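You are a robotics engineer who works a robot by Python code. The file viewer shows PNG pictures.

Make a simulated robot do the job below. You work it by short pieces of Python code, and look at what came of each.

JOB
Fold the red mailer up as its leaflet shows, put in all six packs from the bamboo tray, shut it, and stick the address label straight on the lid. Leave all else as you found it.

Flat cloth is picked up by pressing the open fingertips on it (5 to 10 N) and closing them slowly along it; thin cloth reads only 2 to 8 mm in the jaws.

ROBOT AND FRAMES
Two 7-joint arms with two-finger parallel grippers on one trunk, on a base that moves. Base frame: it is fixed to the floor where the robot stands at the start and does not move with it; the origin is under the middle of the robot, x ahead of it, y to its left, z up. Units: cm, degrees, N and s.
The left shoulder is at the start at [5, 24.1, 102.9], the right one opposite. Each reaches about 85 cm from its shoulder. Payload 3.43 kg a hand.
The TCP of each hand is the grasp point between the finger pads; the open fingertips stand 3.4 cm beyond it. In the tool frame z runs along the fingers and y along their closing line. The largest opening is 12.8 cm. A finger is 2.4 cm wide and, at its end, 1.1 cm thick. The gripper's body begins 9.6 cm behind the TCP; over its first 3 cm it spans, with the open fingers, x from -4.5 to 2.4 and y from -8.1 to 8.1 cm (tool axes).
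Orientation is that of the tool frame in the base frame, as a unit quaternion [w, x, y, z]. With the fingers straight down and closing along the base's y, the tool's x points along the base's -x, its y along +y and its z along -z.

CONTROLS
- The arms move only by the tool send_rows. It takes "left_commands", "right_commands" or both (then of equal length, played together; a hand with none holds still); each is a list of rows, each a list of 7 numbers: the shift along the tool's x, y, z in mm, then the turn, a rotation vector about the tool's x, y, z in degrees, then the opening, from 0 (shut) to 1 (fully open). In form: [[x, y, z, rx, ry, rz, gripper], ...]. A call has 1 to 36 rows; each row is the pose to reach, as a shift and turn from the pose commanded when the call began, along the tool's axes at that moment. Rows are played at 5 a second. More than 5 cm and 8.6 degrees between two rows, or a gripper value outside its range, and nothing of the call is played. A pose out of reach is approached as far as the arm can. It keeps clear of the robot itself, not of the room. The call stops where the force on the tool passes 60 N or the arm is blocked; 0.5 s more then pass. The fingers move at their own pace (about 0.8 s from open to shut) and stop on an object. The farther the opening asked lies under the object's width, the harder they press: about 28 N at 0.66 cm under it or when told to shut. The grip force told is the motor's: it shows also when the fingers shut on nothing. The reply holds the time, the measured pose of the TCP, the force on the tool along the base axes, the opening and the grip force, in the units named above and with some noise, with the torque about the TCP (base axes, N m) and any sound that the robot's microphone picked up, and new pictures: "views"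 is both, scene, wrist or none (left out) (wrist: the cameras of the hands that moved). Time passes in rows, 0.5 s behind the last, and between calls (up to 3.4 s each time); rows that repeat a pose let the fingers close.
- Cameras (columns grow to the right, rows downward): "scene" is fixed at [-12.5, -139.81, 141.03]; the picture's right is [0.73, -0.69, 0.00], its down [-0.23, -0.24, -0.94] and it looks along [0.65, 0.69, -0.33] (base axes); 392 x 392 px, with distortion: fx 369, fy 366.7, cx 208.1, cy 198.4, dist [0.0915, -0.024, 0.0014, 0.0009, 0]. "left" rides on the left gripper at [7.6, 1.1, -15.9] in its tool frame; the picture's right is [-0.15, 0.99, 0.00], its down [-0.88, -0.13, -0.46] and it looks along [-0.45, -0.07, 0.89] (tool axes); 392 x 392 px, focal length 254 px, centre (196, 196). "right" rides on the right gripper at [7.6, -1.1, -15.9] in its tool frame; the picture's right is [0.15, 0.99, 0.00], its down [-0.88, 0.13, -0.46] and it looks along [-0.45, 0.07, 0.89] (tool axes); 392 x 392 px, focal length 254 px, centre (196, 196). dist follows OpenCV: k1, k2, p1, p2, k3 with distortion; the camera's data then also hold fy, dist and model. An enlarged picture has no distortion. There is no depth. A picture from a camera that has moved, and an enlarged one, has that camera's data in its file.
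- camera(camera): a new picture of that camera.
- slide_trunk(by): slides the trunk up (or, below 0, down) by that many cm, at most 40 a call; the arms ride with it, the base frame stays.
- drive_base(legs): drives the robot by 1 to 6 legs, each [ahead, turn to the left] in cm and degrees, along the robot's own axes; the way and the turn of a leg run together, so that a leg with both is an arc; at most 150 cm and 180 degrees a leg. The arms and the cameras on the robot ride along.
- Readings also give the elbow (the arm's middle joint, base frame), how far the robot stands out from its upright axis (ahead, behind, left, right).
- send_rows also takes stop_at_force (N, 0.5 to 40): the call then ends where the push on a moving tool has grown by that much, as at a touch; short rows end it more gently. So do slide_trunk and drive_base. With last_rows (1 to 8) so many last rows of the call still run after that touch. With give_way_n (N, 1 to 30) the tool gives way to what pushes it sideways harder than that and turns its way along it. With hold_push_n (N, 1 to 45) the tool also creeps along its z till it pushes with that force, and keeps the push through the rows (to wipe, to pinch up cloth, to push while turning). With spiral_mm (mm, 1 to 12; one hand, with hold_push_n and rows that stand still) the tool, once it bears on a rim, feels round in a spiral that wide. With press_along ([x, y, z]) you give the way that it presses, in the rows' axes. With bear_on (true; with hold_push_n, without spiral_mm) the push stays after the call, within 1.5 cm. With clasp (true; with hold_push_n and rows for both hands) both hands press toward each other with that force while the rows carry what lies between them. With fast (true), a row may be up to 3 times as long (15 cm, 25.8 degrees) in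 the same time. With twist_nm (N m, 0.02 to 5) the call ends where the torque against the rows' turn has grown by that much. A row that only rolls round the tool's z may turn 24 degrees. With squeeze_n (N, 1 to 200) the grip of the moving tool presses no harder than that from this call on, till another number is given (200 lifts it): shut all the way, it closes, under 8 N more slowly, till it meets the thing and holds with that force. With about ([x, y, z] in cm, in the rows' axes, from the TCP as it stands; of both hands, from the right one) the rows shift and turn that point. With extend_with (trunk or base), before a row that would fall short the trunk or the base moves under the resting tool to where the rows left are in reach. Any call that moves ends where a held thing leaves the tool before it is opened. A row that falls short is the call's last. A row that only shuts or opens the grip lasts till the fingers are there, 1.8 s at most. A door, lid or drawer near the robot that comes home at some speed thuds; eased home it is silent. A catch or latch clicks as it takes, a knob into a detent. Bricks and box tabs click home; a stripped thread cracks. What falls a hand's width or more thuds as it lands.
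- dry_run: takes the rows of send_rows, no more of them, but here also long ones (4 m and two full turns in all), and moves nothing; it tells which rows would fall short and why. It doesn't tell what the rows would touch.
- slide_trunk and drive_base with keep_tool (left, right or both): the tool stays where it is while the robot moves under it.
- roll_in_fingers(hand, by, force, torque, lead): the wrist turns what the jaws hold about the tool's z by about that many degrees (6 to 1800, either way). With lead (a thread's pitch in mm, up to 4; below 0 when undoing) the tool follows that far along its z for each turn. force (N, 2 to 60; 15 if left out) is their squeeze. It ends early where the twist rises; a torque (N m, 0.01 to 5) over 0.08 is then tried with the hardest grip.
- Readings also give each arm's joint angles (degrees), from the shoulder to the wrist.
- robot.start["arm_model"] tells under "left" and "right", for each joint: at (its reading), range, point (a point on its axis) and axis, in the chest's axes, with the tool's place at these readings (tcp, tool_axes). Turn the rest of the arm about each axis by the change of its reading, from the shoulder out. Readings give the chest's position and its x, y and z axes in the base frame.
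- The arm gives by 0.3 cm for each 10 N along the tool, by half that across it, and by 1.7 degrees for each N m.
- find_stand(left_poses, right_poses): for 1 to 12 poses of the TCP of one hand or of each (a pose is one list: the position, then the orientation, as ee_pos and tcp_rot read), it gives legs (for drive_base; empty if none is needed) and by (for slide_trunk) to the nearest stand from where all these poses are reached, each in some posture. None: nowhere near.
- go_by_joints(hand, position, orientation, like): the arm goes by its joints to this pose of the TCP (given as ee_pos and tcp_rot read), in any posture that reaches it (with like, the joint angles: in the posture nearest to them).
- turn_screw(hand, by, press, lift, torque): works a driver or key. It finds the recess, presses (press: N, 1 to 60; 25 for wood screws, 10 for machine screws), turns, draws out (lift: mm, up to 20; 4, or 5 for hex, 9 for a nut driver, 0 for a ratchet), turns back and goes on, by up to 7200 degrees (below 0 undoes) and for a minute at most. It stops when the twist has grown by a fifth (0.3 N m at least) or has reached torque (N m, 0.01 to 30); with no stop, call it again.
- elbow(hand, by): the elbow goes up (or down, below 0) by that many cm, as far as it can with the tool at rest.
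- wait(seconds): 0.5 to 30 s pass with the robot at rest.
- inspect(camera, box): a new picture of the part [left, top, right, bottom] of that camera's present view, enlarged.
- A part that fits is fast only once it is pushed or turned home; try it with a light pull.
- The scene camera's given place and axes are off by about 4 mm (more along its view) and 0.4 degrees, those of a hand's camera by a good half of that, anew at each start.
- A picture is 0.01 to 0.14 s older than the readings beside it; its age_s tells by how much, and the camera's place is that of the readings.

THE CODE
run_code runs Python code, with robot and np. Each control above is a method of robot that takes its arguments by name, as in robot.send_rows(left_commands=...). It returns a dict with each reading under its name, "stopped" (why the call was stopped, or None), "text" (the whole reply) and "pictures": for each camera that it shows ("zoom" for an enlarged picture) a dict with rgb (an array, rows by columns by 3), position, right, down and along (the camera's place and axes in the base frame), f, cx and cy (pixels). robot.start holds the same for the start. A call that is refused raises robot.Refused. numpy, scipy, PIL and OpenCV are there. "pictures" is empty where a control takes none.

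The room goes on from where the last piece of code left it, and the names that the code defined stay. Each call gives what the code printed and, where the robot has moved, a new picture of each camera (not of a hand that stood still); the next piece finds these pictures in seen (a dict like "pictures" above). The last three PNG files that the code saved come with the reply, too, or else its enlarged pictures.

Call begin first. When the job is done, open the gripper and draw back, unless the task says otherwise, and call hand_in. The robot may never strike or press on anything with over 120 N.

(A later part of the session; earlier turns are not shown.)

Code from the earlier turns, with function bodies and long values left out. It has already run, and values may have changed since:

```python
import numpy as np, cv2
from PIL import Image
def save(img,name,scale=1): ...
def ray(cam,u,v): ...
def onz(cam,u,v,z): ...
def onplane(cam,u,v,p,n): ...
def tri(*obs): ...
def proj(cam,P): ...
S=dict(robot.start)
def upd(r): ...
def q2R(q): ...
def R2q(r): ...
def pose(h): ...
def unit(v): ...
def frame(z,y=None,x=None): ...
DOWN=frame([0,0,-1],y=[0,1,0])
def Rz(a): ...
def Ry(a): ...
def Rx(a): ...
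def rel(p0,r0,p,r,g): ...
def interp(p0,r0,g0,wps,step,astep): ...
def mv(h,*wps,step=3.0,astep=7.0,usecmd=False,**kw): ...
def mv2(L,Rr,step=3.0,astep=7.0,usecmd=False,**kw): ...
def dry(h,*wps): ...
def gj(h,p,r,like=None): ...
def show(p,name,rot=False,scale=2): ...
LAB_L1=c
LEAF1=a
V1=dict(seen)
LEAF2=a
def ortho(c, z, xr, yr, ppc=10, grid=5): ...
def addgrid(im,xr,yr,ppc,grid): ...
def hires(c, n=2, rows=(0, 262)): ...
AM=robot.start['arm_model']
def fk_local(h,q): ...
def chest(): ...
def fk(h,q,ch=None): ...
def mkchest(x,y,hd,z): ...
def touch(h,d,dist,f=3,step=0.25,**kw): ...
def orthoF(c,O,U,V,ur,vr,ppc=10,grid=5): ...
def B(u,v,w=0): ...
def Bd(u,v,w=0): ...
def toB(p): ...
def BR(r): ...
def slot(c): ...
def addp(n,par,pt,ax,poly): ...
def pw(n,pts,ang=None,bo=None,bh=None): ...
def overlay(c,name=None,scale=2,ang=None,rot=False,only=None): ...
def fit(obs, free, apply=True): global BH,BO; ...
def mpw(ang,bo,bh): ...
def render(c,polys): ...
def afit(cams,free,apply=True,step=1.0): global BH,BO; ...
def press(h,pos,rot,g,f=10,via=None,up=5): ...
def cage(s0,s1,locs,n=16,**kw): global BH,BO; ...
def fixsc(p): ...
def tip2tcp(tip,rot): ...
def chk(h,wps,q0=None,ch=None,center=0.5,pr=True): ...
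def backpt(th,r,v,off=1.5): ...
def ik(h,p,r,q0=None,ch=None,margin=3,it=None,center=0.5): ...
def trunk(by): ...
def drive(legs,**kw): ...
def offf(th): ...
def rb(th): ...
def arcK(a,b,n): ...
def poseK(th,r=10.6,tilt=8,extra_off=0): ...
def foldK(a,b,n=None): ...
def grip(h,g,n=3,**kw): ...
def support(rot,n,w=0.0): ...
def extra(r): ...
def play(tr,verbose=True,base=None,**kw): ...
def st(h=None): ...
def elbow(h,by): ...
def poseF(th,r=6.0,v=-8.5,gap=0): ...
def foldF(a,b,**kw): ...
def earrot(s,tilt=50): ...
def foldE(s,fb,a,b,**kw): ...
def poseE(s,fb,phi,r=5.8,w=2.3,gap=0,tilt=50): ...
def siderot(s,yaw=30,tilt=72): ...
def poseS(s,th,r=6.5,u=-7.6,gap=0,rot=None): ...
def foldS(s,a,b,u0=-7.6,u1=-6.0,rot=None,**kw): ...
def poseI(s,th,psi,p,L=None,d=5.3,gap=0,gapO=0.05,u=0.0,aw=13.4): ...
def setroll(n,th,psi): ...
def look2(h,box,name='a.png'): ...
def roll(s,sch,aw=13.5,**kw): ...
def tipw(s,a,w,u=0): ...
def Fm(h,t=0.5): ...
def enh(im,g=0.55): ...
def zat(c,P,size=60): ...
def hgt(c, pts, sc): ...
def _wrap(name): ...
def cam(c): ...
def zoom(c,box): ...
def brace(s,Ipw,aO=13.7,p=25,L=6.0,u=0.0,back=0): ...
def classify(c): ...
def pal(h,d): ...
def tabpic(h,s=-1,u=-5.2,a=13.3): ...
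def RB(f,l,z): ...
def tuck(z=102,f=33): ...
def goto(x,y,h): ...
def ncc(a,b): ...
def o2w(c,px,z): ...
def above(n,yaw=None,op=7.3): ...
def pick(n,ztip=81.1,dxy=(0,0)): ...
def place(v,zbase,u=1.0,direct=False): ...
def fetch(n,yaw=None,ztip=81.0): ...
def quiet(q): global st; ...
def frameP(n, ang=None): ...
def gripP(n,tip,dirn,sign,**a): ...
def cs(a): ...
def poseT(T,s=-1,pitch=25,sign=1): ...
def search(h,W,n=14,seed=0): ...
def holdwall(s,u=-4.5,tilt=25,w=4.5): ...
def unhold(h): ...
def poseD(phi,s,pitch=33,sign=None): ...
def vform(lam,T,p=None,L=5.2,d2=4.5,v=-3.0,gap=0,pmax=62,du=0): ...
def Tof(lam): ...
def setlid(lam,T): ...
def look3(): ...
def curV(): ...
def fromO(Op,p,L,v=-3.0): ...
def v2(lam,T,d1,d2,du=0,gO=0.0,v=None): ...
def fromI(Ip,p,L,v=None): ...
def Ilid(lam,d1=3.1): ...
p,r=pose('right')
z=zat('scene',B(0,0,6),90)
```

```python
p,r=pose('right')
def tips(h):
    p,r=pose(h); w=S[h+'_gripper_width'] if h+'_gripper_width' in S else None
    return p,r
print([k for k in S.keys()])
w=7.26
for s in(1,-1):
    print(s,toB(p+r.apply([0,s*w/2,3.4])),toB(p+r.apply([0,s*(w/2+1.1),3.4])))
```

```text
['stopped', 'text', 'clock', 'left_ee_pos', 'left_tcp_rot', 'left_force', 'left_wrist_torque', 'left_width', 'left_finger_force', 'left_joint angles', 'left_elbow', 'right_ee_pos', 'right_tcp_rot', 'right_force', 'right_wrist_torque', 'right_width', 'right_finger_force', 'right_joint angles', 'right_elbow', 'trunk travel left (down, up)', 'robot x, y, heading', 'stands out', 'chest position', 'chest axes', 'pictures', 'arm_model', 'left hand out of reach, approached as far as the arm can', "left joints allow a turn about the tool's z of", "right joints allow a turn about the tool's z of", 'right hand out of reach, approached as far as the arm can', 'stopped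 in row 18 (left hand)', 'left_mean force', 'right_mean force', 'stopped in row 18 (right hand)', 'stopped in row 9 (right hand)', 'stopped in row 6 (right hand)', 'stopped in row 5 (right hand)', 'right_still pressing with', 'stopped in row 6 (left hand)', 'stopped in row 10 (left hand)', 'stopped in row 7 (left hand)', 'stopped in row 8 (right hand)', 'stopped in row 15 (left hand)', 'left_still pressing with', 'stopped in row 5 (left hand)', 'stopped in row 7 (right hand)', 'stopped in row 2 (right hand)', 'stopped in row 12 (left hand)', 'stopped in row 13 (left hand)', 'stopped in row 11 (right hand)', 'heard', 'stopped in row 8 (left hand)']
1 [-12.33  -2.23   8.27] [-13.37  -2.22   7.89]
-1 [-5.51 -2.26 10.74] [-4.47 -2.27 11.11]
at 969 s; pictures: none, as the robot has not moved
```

```python
p,r=pose('right')
p1=p+Bd(2.0,-1.5,-1.0)
mv('right',(p1,r),step=1)
F0=Fm('right');L0=Fm('left')
for k in range(9):
    p1=p1+Bd(0.25,0,0)
    mv('right',(p1,r),usecmd=True,verbose=False)
    F=Fm('right')-F0; pp,rr=pose('right')
    print(k,toB(pp+rr.apply([0,w/2,3.4])),F,np.array(S['left_mean force'])-L0 if 'left_mean force' in S else None)
    if F[0]<-3.5: break
z=zat('scene',B(0,0,6),90); show(z,'a.png')
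```

```text
R tipB [-6.81 -3.76  8.57] p [ 54.3 -49.8  91.8] F [-0.9, -0.4, 1.1] w 7.26 q [114, 21, -103, 119, 88, -79, 11]
R tipB [-6.75 -3.77  8.65] p [ 54.4 -49.8  91.8] F [0.2, 0.7, -0.3] w 7.26 q [114, 21, -103, 119, 88, -79, 11]
0 [-10.16  -3.76   7.41] [ 0.2 -0.3 -1.4] [-0.85  0.01 -0.23]
R tipB [-6.42 -3.64  8.7 ] p [ 54.7 -49.7  91.9] F [1.1, 0.0, -0.6] w 7.26 q [114, 21, -103, 118, 88, -79, 10]
1 [-9.83 -3.62  7.47] [-0.1  0.1 -0.7] [-1.06 -0.38 -0.81]
R tipB [-6.17 -3.78  8.6 ] p [ 55.  -49.9  91.8] F [1.0, -0.5, -0.2] w 7.26 q [114, 21, -103, 118, 88, -79, 10]
2 [-9.59 -3.75  7.36] [-1.6 -0.3 -0.1] [-0.88  0.14 -0.56]
R tipB [-5.96 -3.7   8.6 ] p [ 55.2 -49.8  91.8] F [-0.6, 0.3, -0.1] w 7.26 q [114, 21, -103, 117, 88, -79, 9]
3 [-9.38 -3.7   7.36] [-1.2 -0.3 -0.5] [-0.9  -0.32 -0.82]
R tipB [-5.77 -3.85  8.55] p [ 55.4 -50.   91.8] F [-2.7, 0.8, 0.2] w 7.3 q [113, 21, -103, 117, 88, -79, 9]
4 [-9.18 -3.86  7.34] [-3.2  0.2 -0.9] [ 0.41  0.16 -0.51]
R tipB [-5.43 -3.82  8.77] p [ 55.7 -50.   92. ] F [-1.9, -0.5, 0.5] w 7.3 q [113, 21, -103, 117, 88, -79, 8]
5 [-8.86 -3.83  7.57] [-3.2 -0.5  0.5] [ 0.57  0.79 -0.23]
R tipB [-5.35 -3.88  8.59] p [ 55.8 -50.   91.8] F [-3.4, 0.3, 0.8] w 7.31 q [113, 21, -103, 116, 88, -79, 8]
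6 [-8.77 -3.88  7.38] [-3.5  0.1 -0.1] [ 0.35 -0.15 -0.53]
R tipB [-5.23 -3.86  8.59] p [ 55.9 -50.   91.8] F [-4.9, -1.2, 0.8] w 7.35 q [113, 21, -103, 116, 88, -79, 7]
7 [-8.66 -3.86  7.4 ] [-5.3 -1.2  1.9] [ 2.51  0.04 -0.77]
at 979 s; pictures: scene, right, a.png
```

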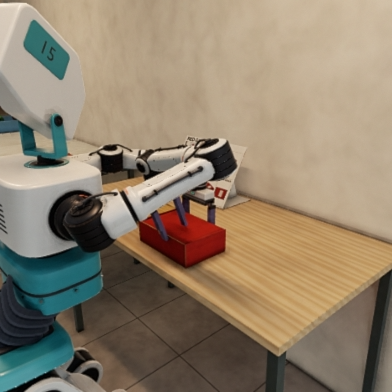

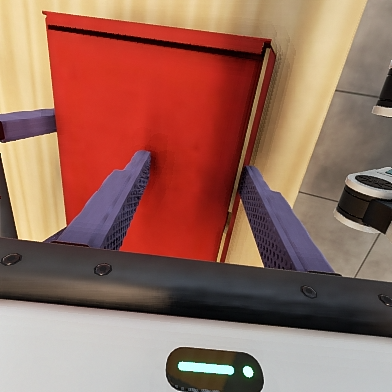

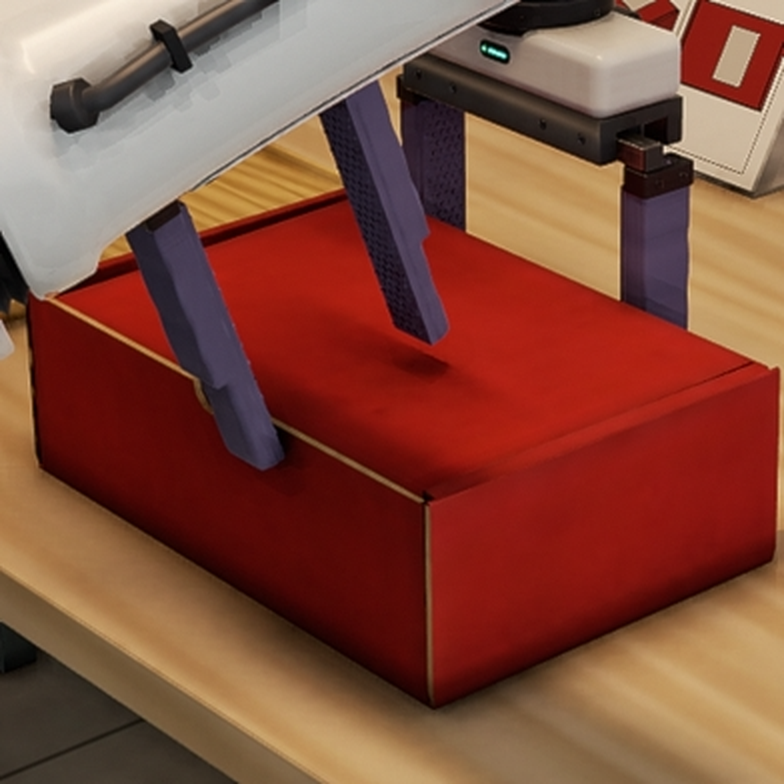

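```python
p,r=pose('right')
mv('right',(p+Bd(-2.0,0,0),r),(p+Bd(-3.0,0,6),r),step=0.7)
print(Fm('right',2))
z=zat('scene',B(0,0,6),90); show(z,'a.png')
```

```text
R tipB [-8.05 -3.68 14.52] p [ 53.1 -49.7  97.7] F [0.1, -0.7, 0.1] w 7.27 q [120, 22, -98, 118, 97, -83, 8]
[ 1.  -0.4 -0.7]
at 984 s; pictures: scene, right, a.png
```

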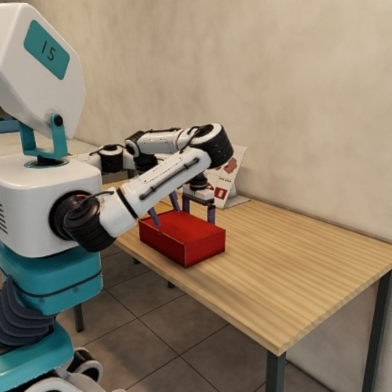

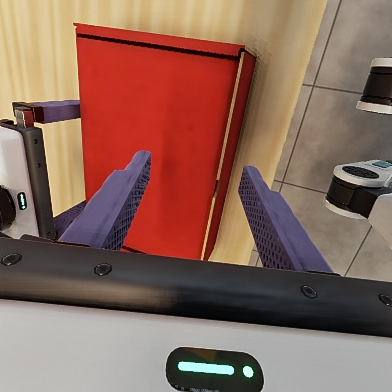

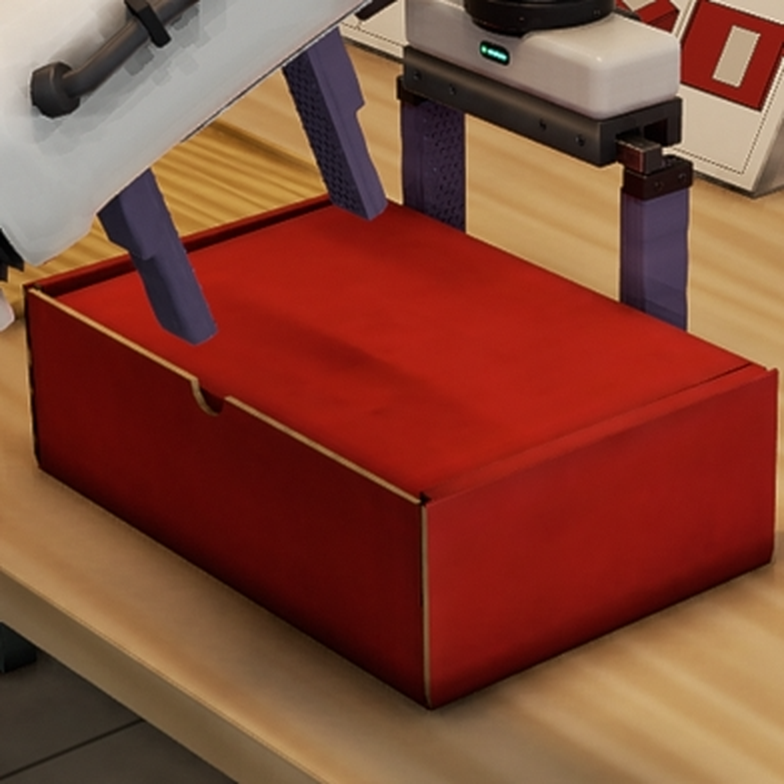

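```python
p,r=pose('right')
dry('right',(p+[-4,-10,4],r),(RB(33,-22,102),Rz(1.6)*DOWN))
pl,rl=pose('left')
dry('left',(pl+Bd(2.5,0,0),rl),(pl+Bd(2.5,14,2),rl),(pl+Bd(0,16,12),rl),(RB(40,22,102),rl))
```

```text
every row is in reach
every row is in reach
at 984 s; pictures: scene
```

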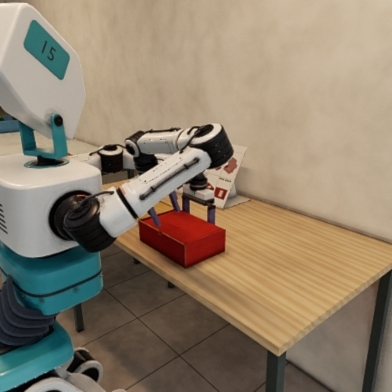

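```python
p,r=pose('right')
mv('right',(p+[-3,-10,4],r),(RB(33,-22,102),Rz(1.6)*DOWN))
pl,rl=pose('left')
mv('left',(pl+Bd(2.5,0,0.5),rl),(pl+Bd(2.5,0,10),rl),(pl+Bd(-3,12,14),rl),(RB(36,22,102),rl),step=2.5)
z=zat('scene',B(0,0,6),90); show(z,'a.png')
```

```text
R tipB [-14.79 -21.39  18.68] p [ 47.  -67.3 102.1] F [-0.6, -0.2, 0.2] w 7.27 q [132, 56, -103, 124, 122, -96, 67]
>> left hand out of reach, approached as far as the arm can: row 4 (row 4: the arm would meet the robot's body; short by 1.2 cm and 0.0 degrees)
L tipB [12.47  2.58  5.45] p [ 74.9 -44.1  88.8] F [-0.2, 0.0, 0.5] w 12.77 q [94, -16, -94, 12, 96, -93, 26]
at 989 s; pictures: scene, right, left, a.png
```

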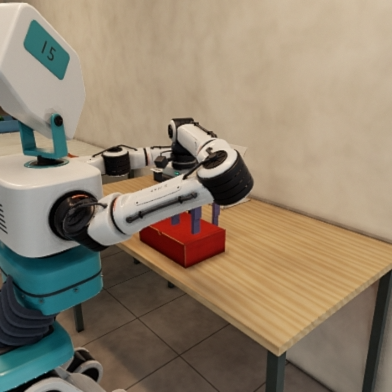

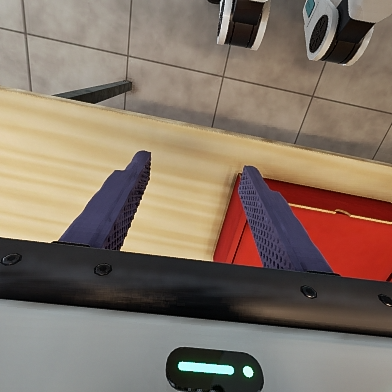

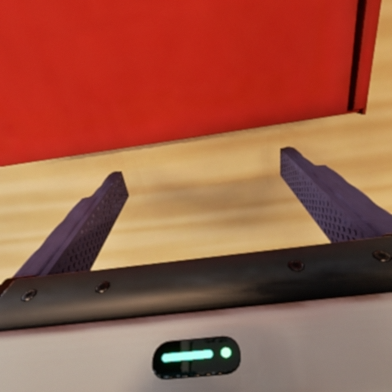

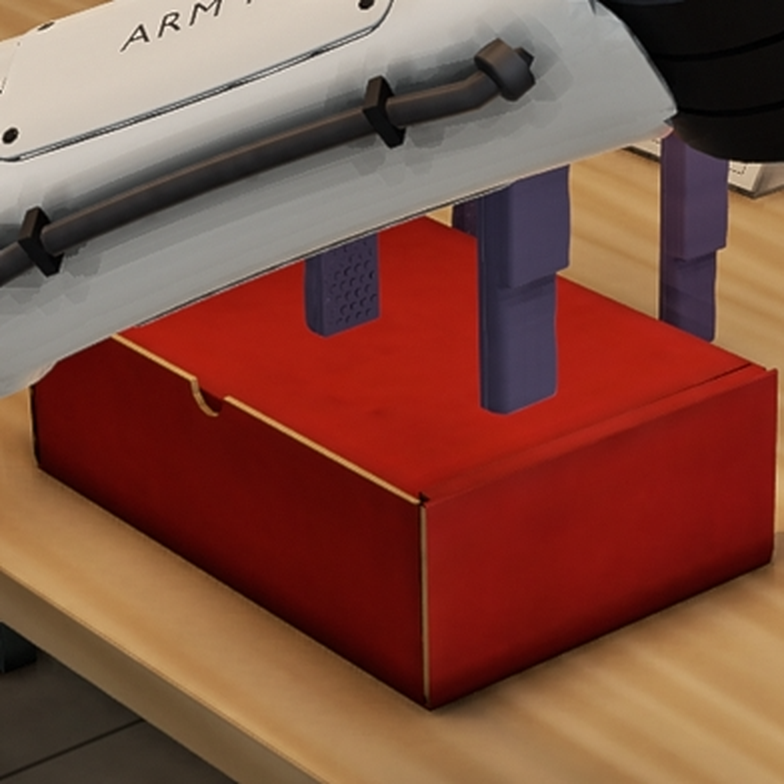

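```python
pl,rl=pose('left')
mv('left',(pl+Bd(0,10,0),rl),(pl+Bd(0,20,7),rl),(pl+Bd(-4,22,13),rl),(RB(36,22,102),rl),step=2.5)
z=zat('scene',B(0,0,6),90); show(z,'a.png')
```

```text
L tipB [-14.41  22.65  18.84] p [ 48.6 -23.3 102.2] F [-0.1, 0.9, 0.9] w 12.77 q [114, 54, -85, 118, 115, -105, 64]
at 994 s; pictures: scene, left, a.png
```

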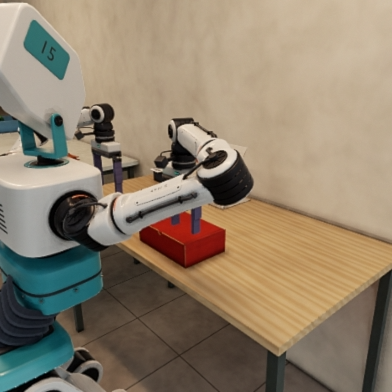

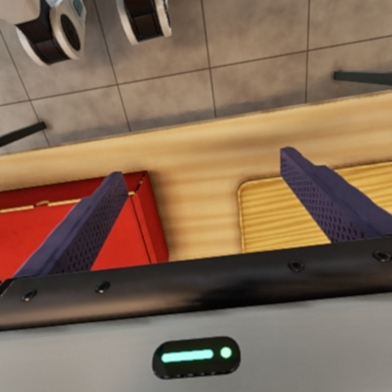

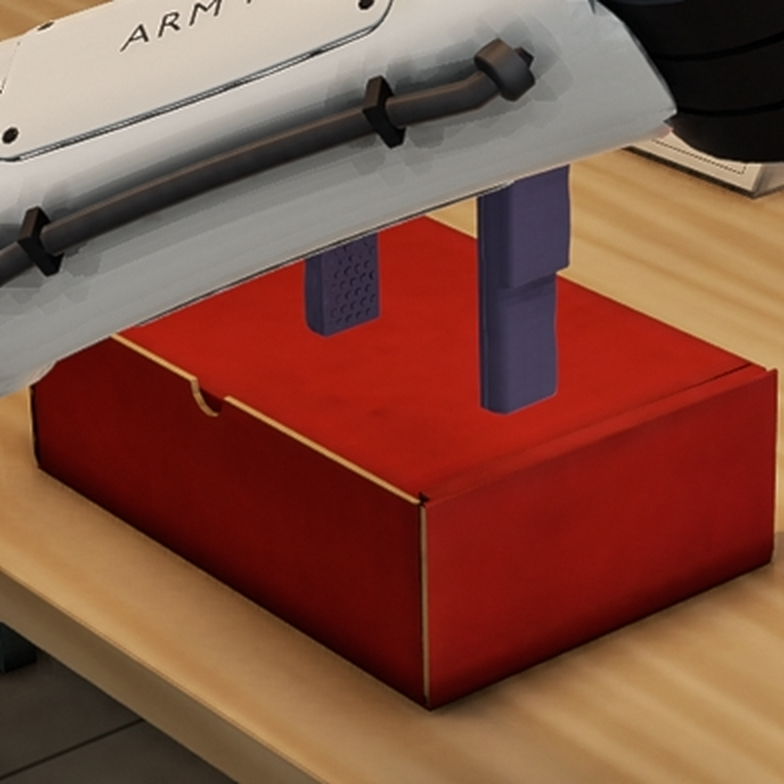

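```python
import os,glob
print(sorted(glob.glob('*.png')))
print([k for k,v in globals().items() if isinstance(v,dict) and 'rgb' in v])
show(LAB_L1,'a.png',rot=True,scale=1 if LAB_L1['rgb'].shape[0]>700 else 2)
show(V1,'b.png',rot=True,scale=1 if V1['rgb'].shape[0]>700 else 2)
print(LAB_L1['position'],V1['position'])
```

```text
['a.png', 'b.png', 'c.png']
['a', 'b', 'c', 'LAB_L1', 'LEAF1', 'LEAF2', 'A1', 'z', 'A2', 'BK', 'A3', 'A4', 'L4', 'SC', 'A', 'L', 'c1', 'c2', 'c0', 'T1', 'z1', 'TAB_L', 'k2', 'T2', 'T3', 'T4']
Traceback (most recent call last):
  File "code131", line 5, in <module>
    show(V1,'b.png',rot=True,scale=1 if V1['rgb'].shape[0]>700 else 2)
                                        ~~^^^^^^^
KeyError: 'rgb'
at 994 s; pictures: a.png
```

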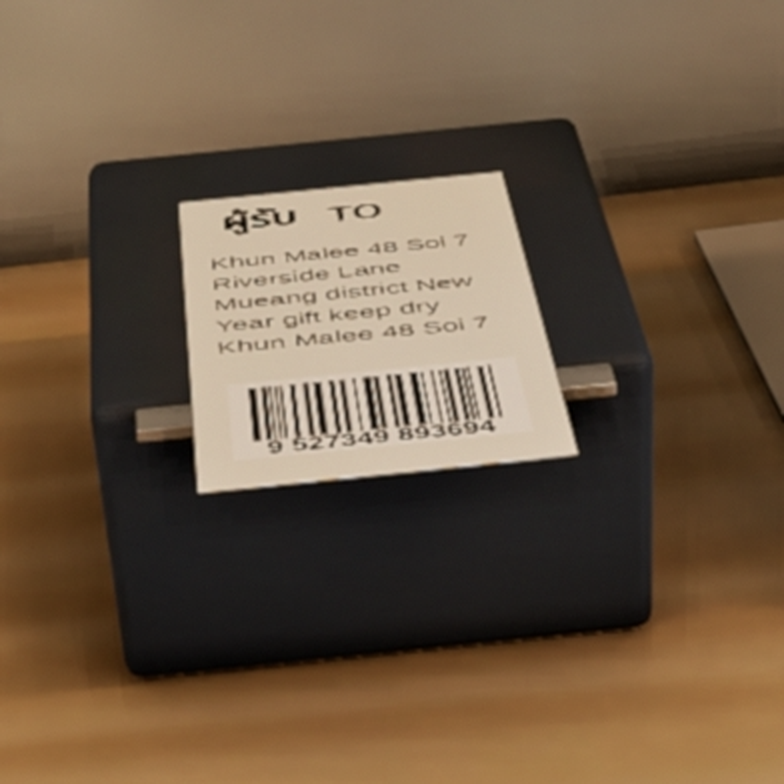

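```python
print(type(V1), list(V1.keys()))
for n in ('LEAF1','LEAF2'):
    p=globals()[n]; print(n,p['rgb'].shape,p['position'],p['f'])
show(LEAF1,'a.png',rot=True,scale=1 if LEAF1['rgb'].shape[0]>700 else 2)
show(LEAF2,'b.png',rot=True,scale=1 if LEAF2['rgb'].shape[0]>700 else 2)
print(LAB_L1['position'],LAB_L1['f'])
```

```text
<class 'dict'> ['scene', 'right', 'left']
LEAF1 (392, 392, 3) [ 51.06  -9.84 113.28] 903.7
LEAF2 (392, 392, 3) [ 56.28 -21.07 105.17] 1529.3
[ 56.81  27.11 118.7 ] 1325.4
at 994 s; pictures: a.png, b.png
```

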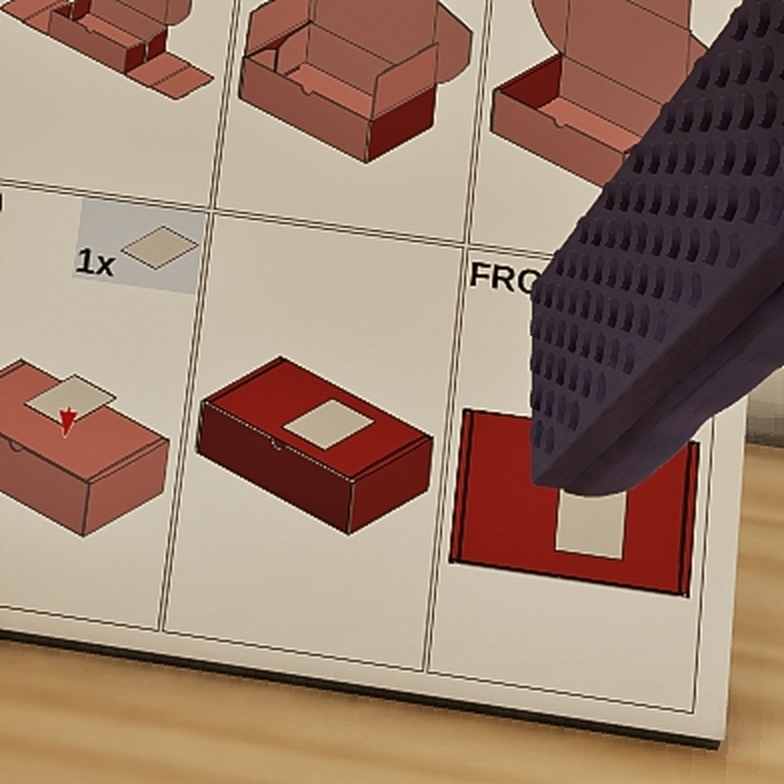

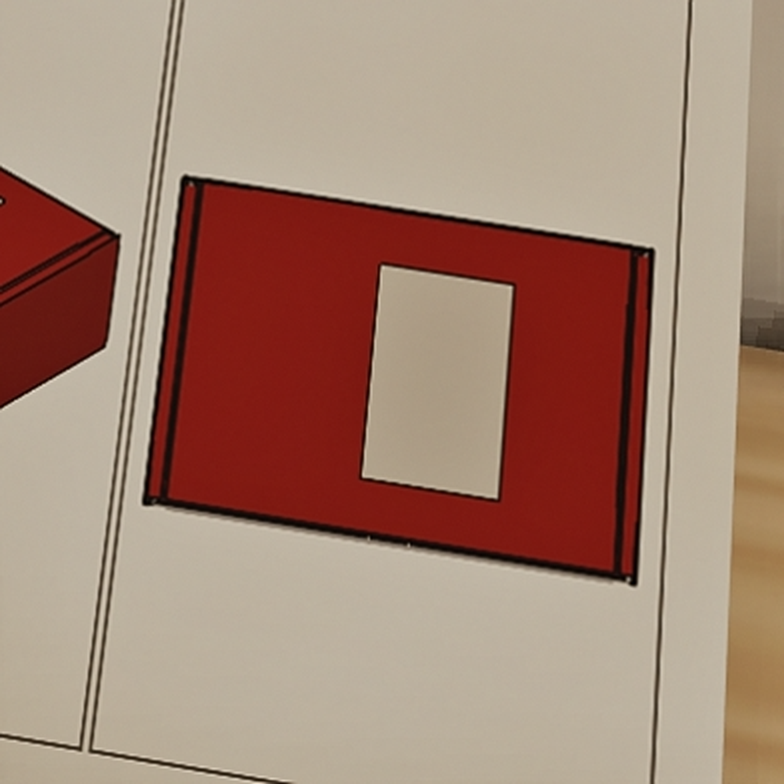

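```python
print(S['stands out'])
drive([[-10,0]])
goto(3,5,0)
```

```text
[40.2, 28.0, 54.2, 54.8]
 [3.6, -46.67, 1.7] [3.51, -46.63, 109.21]
 [2.97, 4.94, 1.8] [2.69, 5.16, 109.07]
at 1006 s; pictures: scene, right, left
```

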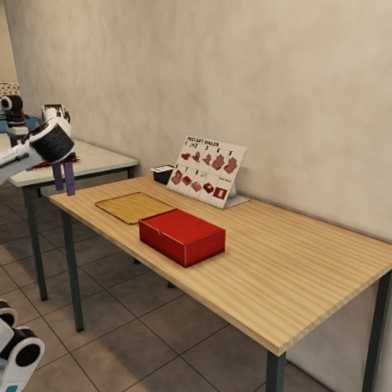

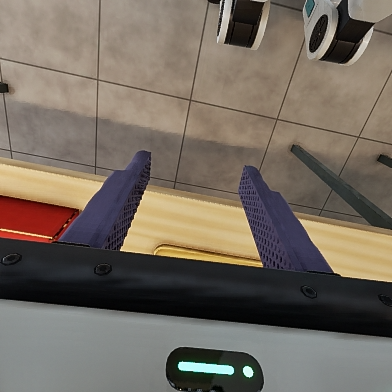

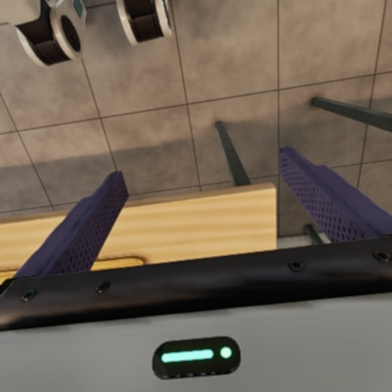

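```python
sc=cam('scene')
print('leg2',onz(sc,44,300,0),'leg1',onz(sc,79,331,0))
print('corner2',onz(sc,20,187,80),onz(sc,138,161,80),'corner1',onz(sc,49,196,80))
l=cam('left'); print(onz(l,312,101,0),onz(l,218,122,0),onz(l,274,183,80))
z=zoom('scene',[0,70,170,240]); show(z,'a.png')
print(AM['right']['range'])
```

```text
leg2 [51.44 80.54  0.  ] leg1 [54.08 36.94  0.  ]
corner2 [45.55 68.16 80.  ] [123.82  75.81  80.  ] corner1 [50.61 42.96 80.  ]
[51.11 77.77  0.  ] [53.35 35.99  0.  ] [48.71 39.72 80.  ]
[[-66.0, 170.0], [-23.0, 147.0], [-147.0, 147.0], [2.0, 144.0], [-164.0, 164.0], [-115.0, 115.0], [-172.0, 172.0]]
at 1006 s; pictures: a.png
```

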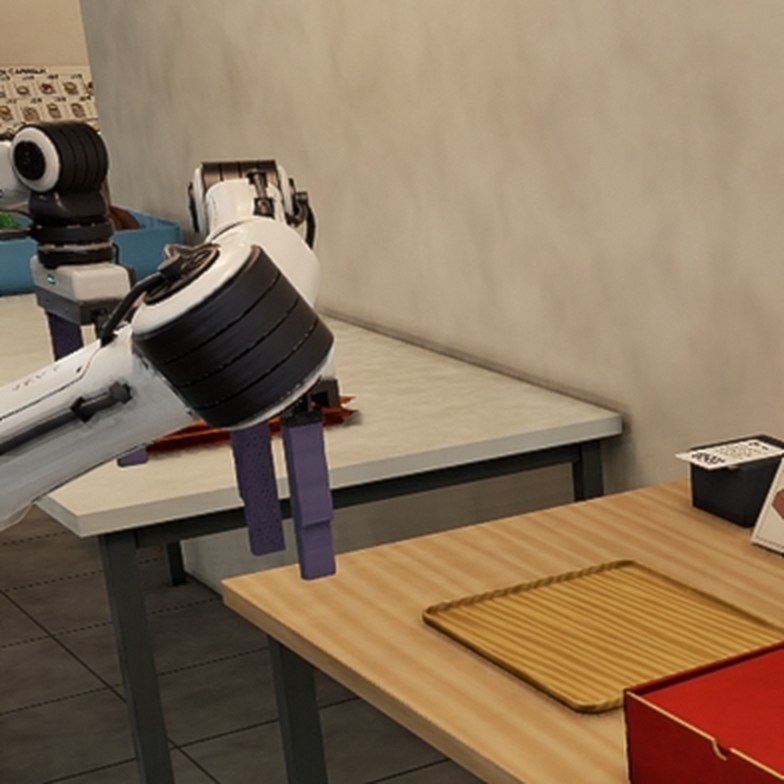

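```python
goto(4,38,0); 
x,y,h=S['robot x, y, heading']; drive([[0,-h],[15-x,0]])
def GH(pitch,yaw=0,side=1):
    p=np.radians(pitch)
    return Rz(yaw)*frame([np.cos(p),0,-np.sin(p)],x=[0,-side,0])
for side in (1,-1):
    print('side',side)
    W=[(RB(40,-20,104),Rz(45*side)*DOWN if False else GH(85,0,side)),([70,28,106],GH(55,0,side)),([80,30,104],GH(45,0,side)),([82,27,95],GH(25,0,side)),([88,27,89],GH(10,0,side)),([96,27,87.6],GH(10,0,side))]
    chk('right',W)
```

```text
[3.09, 38.54, 2.5] [3.29, 38.58, 109.15]
 [14.89, 38.31, -0.0] [15.6, 38.54, 109.05]
side 1
[ 54.9  18.3 104. ] [124  49 -95 112 114 -98 -26] OK elb [ 39.  -8. 121.]
[ 70  28 106] [121  30 -98 101  84 -81 -18] OK elb [ 45.   0. 123.]
[ 80  30 104] [ 112   23 -100   87   69  -71  -20] OK elb [ 48.   4. 120.]
[82 27 95] [  94   31 -103  100   24  -66    1] OK elb [ 48.   0. 111.]
[88 27 89] [  79   24 -103   82   -8  -59   16] OK elb [ 49.   3. 103.]
[96.  27.  87.6] [ 75  13 -98  53 -10 -41  15] OK elb [ 50.   9. 101.]
side -1
[ 54.9  18.3 104. ] [ 137   47 -111  112  120  -90  150] OK elb [ 37.  -7. 125.]
[ 70  28 106] [ 128   29 -107  101   89  -74  162] OK elb [ 43.   1. 126.]
[ 80  30 104] [ 115   22 -104   87   72  -68  161] OK elb [ 47.   5. 121.]
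[82 27 95] [ 80  31 -85 100  19 -71 169] OK elb [ 48.  -0. 105.]
[88 27 89] [ 55  22 -67  82 -18 -53 169] OK elb [45.  4. 93.]
[96.  27.  87.6] [ 56   8 -54  53 -26 -35 164] OK elb [47. 12. 93.]
at 1017 s; pictures: scene, right, left
```

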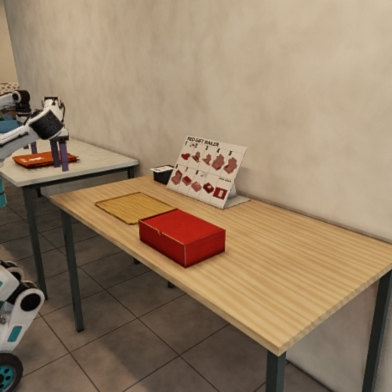

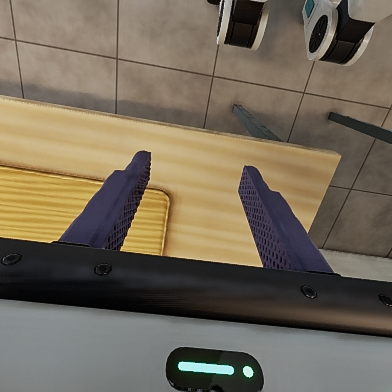

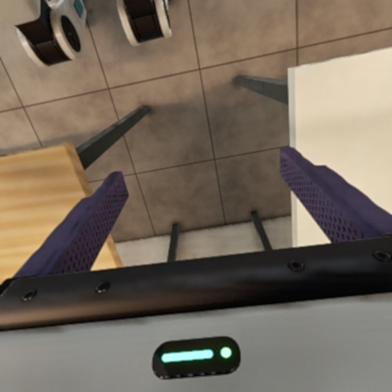

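```python
mv('right',(RB(40,-20,104),GH(85,0,1),1.0),([70,28,106],GH(55,0,1)),([84,31,106],GH(48,0,1)))
Fm('right')
LB1=hires('right',2); show(LB1,'a.png',scale=1)
```

```text
R tipB [21.56 78.09 23.58] p [ 83.8  31.2 106.1] F [-0.1, 0.5, -0.2] w 12.78 q [112, 15, -98, 69, 76, -71, -32]
at 1023 s; pictures: scene, right, a.png
```

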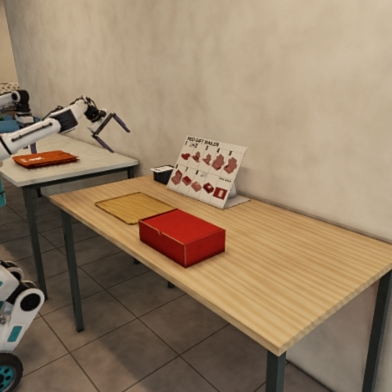

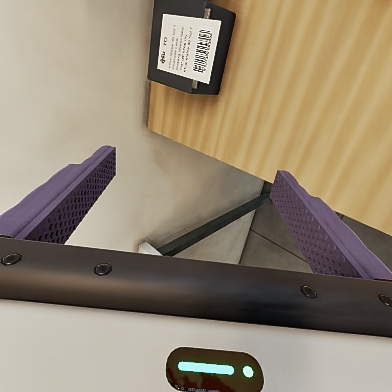

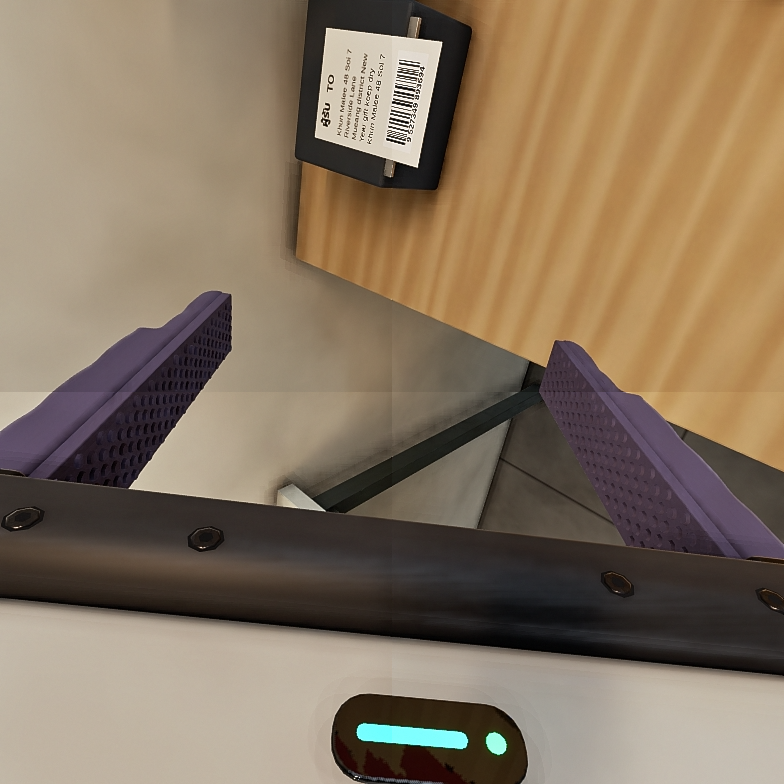

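```python
def quad(p,thr=150,dbg=None,seed=None):
    im=p['rgb'].astype(np.float32)
    b=im[:,:,2]; mn=im.min(2)
    m=((mn>thr)).astype(np.uint8)
    m=cv2.morphologyEx(m,cv2.MORPH_OPEN,np.ones((3,3),np.uint8))
    cs,_=cv2.findContours(m,cv2.RETR_EXTERNAL,cv2.CHAIN_APPROX_NONE)
    if seed is not None: cs=[c for c in cs if cv2.pointPolygonTest(c,(float(seed[0]),float(seed[1])),False)>=0]
    c=max(cs,key=cv2.contourArea); hull=cv2.convexHull(c)
    for e in np.arange(0.01,0.1,0.005):
        a=cv2.approxPolyDP(hull,e*cv2.arcLength(hull,True),True)
        if len(a)==4: break
    a=a[:,0].astype(float); pts=c[:,0].astype(float); lines=[]
    for i in range(4):
        A,Bb=a[i],a[(i+1)%4]; d=Bb-A; L=np.linalg.norm(d); d/=L; n=np.array([-d[1],d[0]])
        t=(pts-A)@d; s=(pts-A)@n; k=(t>0.08*L)&(t<0.92*L)&(abs(s)<3)
        vx,vy,x0,y0=cv2.fitLine(pts[k].astype(np.float32),cv2.DIST_HUBER,0,0.01,0.01).ravel()
        n=np.array([-vy,vx]); P0=np.array([x0,y0]); 
        if n@(P0-a.mean(0))<0:n=-n
        lines.append((n,n@P0+0.5))
    C=np.array([np.linalg.solve([lines[i-1][0],lines[i][0]],[lines[i-1][1],lines[i][1]]) for i in range(4)])+0.5
    return C
def order(p,C,z):
    W=np.array([onz(p,u,v,z) for u,v in C]); c=W.mean(0)
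    key=[(0 if w[0]<c[0] else 2)+(0 if w[1]>c[1] else 1) for w in W]  # near-left, near-right, far-left, far-right
    return C[np.argsort(key)]
LZ=[zoom('right',[135,0,245,110])]
mv('right',([88,26,101],GH(45,0,1))); Fm('right')
LZ.append(zat('right',[105,27,87],130))
mv('right',([84,27,93],GH(20,0,1))); Fm('right')
LZ.append(zat('right',[105,27,87],130))
for k,n in enumerate('abc'): show(LZ[k],n+'.png')
```

```text
R tipB [26.18 72.96 18.67] p [ 88.2  25.9 101.1] F [0.4, 0.3, -0.3] w 12.78 q [106, 20, -102, 67, 70, -61, -34]
R tipB [22.54 73.98 11.84] p [83.8 27.  93. ] F [-0.6, -0.3, -0.3] w 12.78 q [95, 28, -111, 96, 16, -62, 12]
at 1027 s; pictures: scene, right, a.png, b.png, c.png
```

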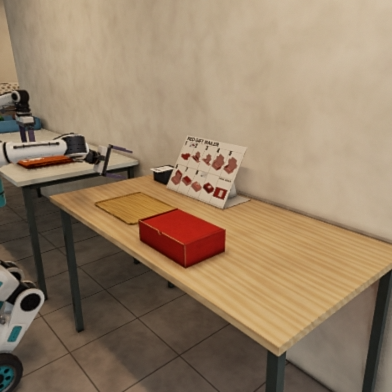

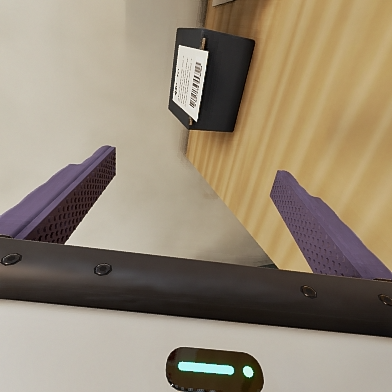

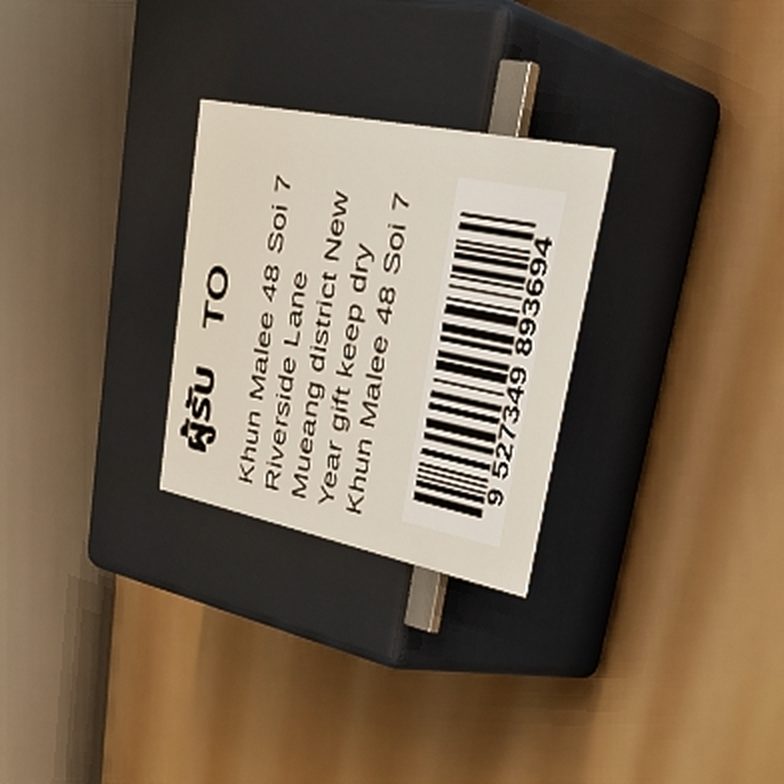

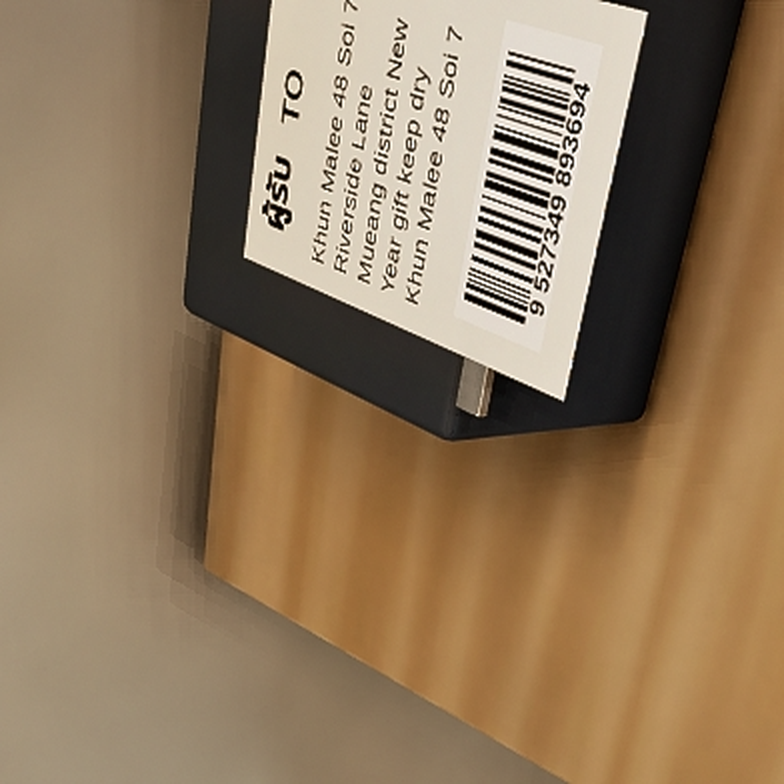

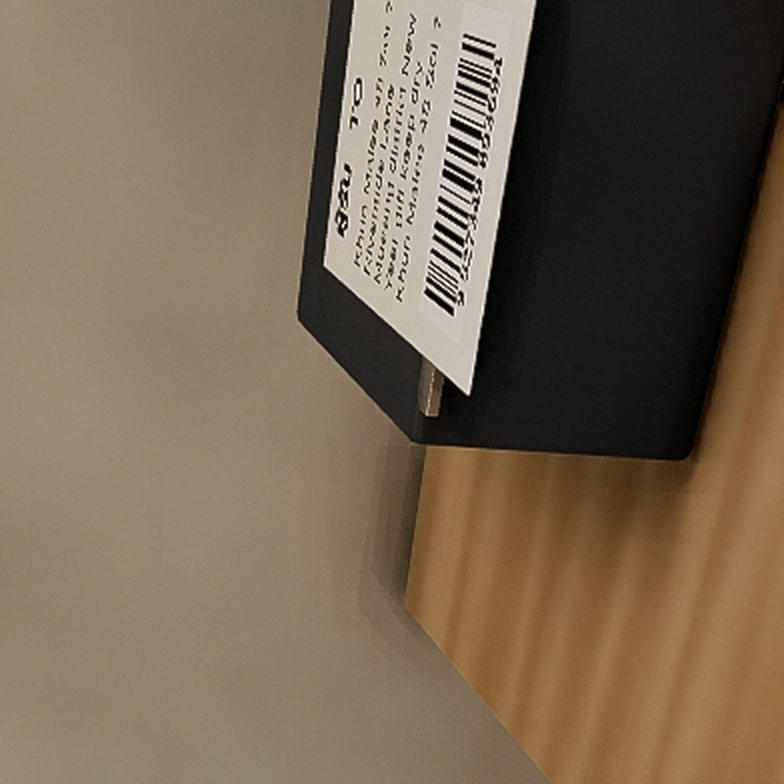

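```python
LZ3=zoom('right',[150,25,265,140]); show(LZ3,'a.png')
C0=order(LZ[0],quad(LZ[0],140),88); C3=order(LZ3,quad(LZ3,140),88); CL=order(LAB_L1,quad(LAB_L1,130),88)
print(C0,C3,CL)
LC=[]
for i in range(4):
    p,e=tri((LZ[0],*C0[i]),(LZ3,*C3[i])); LC.append(p); print(i,p,e, tri((LZ[0],*C0[i]),(LZ3,*C3[i]),(LAB_L1,*CL[i])))
LC=np.array(LC)
print(np.linalg.norm(LC[0]-LC[1]),np.linalg.norm(LC[2]-LC[3]),np.linalg.norm(LC[0]-LC[2]),np.linalg.norm(LC[1]-LC[3]))
print('bar',tri((LZ[0],433/2,632/2),(LZ[1],479/2,417/2),(LZ[2],430/2,415/2)))
print('box bottom',tri((LZ[0],594/2,675/2),(LZ[1],641/2,419/2),(LZ[2],688/2,459/2)))
print('near-left',tri((LZ[0],526/2,598/2),(LZ[1],565/2,401/2),(LZ[2],469/2,395/2)))
```

```text
[[262.96 298.91]
 [307.55  74.72]
 [ 79.9  244.43]
 [100.45  49.64]] [[159.51 329.98]
 [199.57  91.3 ]
 [ 77.32 255.94]
 [ 99.07  68.6 ]] [[292.79 145.55]
 [102.9  164.57]
 [302.23 290.3 ]
 [141.45 305.83]]
0 [99.17 25.54 87.46] [0.07, 0.07] (array([99.41, 25.73, 87.27]), [0.25, 0.09, 0.3])
1 [98.79 17.9  87.43] [0.04, 0.04] (array([98.95, 18.06, 87.3 ]), [0.23, 0.13, 0.36])
2 [110.57  24.85  87.5 ] [0.06, 0.06] (array([110.88,  25.06,  87.3 ]), [0.25, 0.14, 0.35])
3 [110.18  17.24  87.47] [0.04, 0.04] (array([110.38,  17.42,  87.34]), [0.25, 0.16, 0.4])
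7.649349483081467 7.622741456092955 11.41759337599543 11.406748074422906
bar (array([101.68,  26.57,  87.32]), [0.07, 0.04, 0.04])
box bottom (array([102.66,  27.39,  80.03]), [0.07, 0.02, 0.06])
near-left (array([99.13, 25.53, 87.48]), [0.07, 0.03, 0.04])
at 1027 s; pictures: a.png
```

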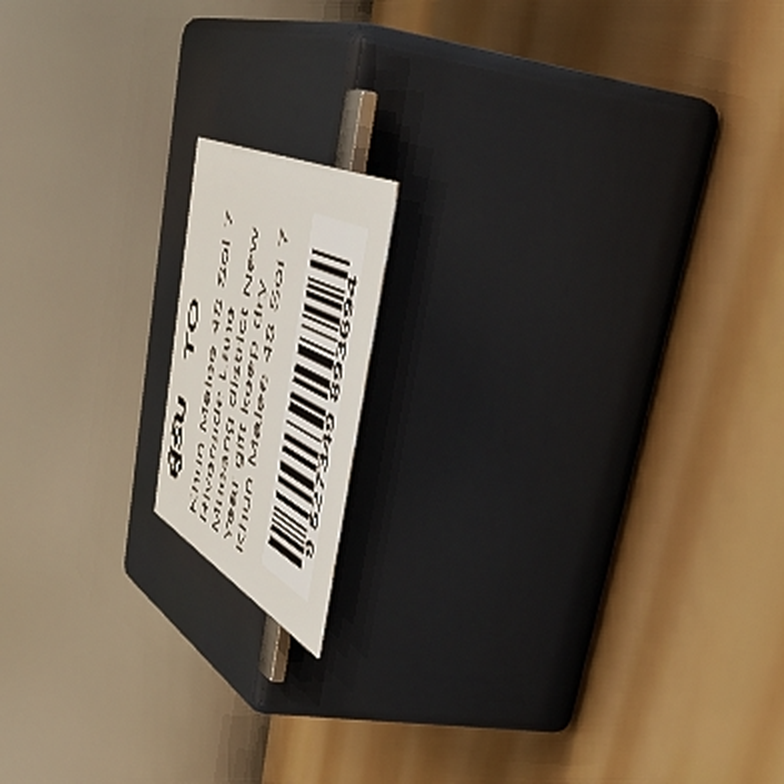

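```python
LN=(LC[0]+LC[1])/2; LYAW=-3.2; Ld=Rz(LYAW).apply([1,0,0])
Rg=GH(3,LYAW,1)
pre=tip2tcp(LN-Ld*4+[0,0,3.2],Rg)
dry('right',(pre,Rg),(tip2tcp(LN+Ld*1.7+[0,0,0.3],Rg),Rg))
mv('right',(pre,Rg,0.22)); Fm('right')
z=zat('scene',pre+[-10,0,-2],66); show(z,'a.png')
p,r=pose('right')
im=np.array(Image.open('a.png'))
for t in [(0,8.1,-9.6),(0,6,-9.6),(0,-8.1,-9.6),(0,-6,-9.6),(2.4,6,-9.6),(2.4,-6,-9.6)]:
    u,v=proj(z,p+r.apply(t))[0]*2; cv2.circle(im,(int(u),int(v)),3,(255,255,0),-1)
save(im,'a.png'); print(S['right_elbow'])
```

```text
every row is in reach
R tipB [30.73 69.13 10.78] p [91.6 22.1 91. ] F [0.1, -0.5, 0.1] w 2.83 q [84, 23, -112, 73, -13, -56, 29]
[49.57, 3.55, 105.32]
at 1029 s; pictures: scene, right, a.png
```

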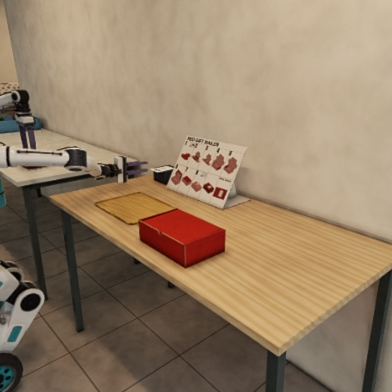

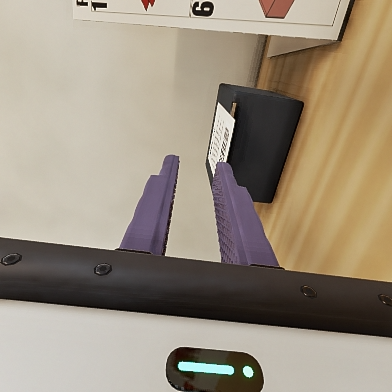

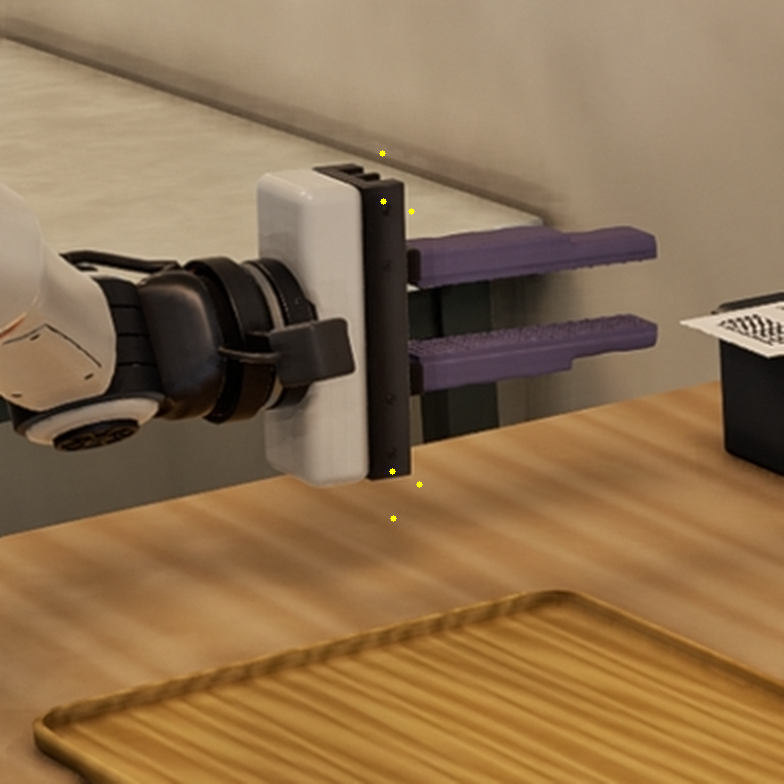

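```python
Rg=GH(2,LYAW,1)
pre=tip2tcp(LN-Ld*1.5+[0,0,0.15],Rg)
mv('right',(pre+[-1.5,0,1.2],Rg,0.2),(pre,Rg,0.2),step=0.5,stop_at_force=5); print(Fm('right'))
p,r=pose('right'); print(p+r.apply([0,0,3.4]),r.apply([0,0,1]),r.apply([1,0,0]))
z=zat('right',LN,100); show(z,'a.png')
z2=zat('scene',pre+[-5,0,-2],66); show(z2,'b.png')
```

```text
R tipB [33.15 69.13  7.61] p [94.1 22.  87.8] F [0.3, -0.2, 0.8] w 2.56 q [79, 18, -113, 60, -18, -51, 35]
[-0.2  0.1 -0.5]
[97.45 21.88 87.59] [ 1.   -0.05 -0.04] [-0.05 -1.   -0.  ]
at 1031 s; pictures: scene, right, a.png, b.png
```

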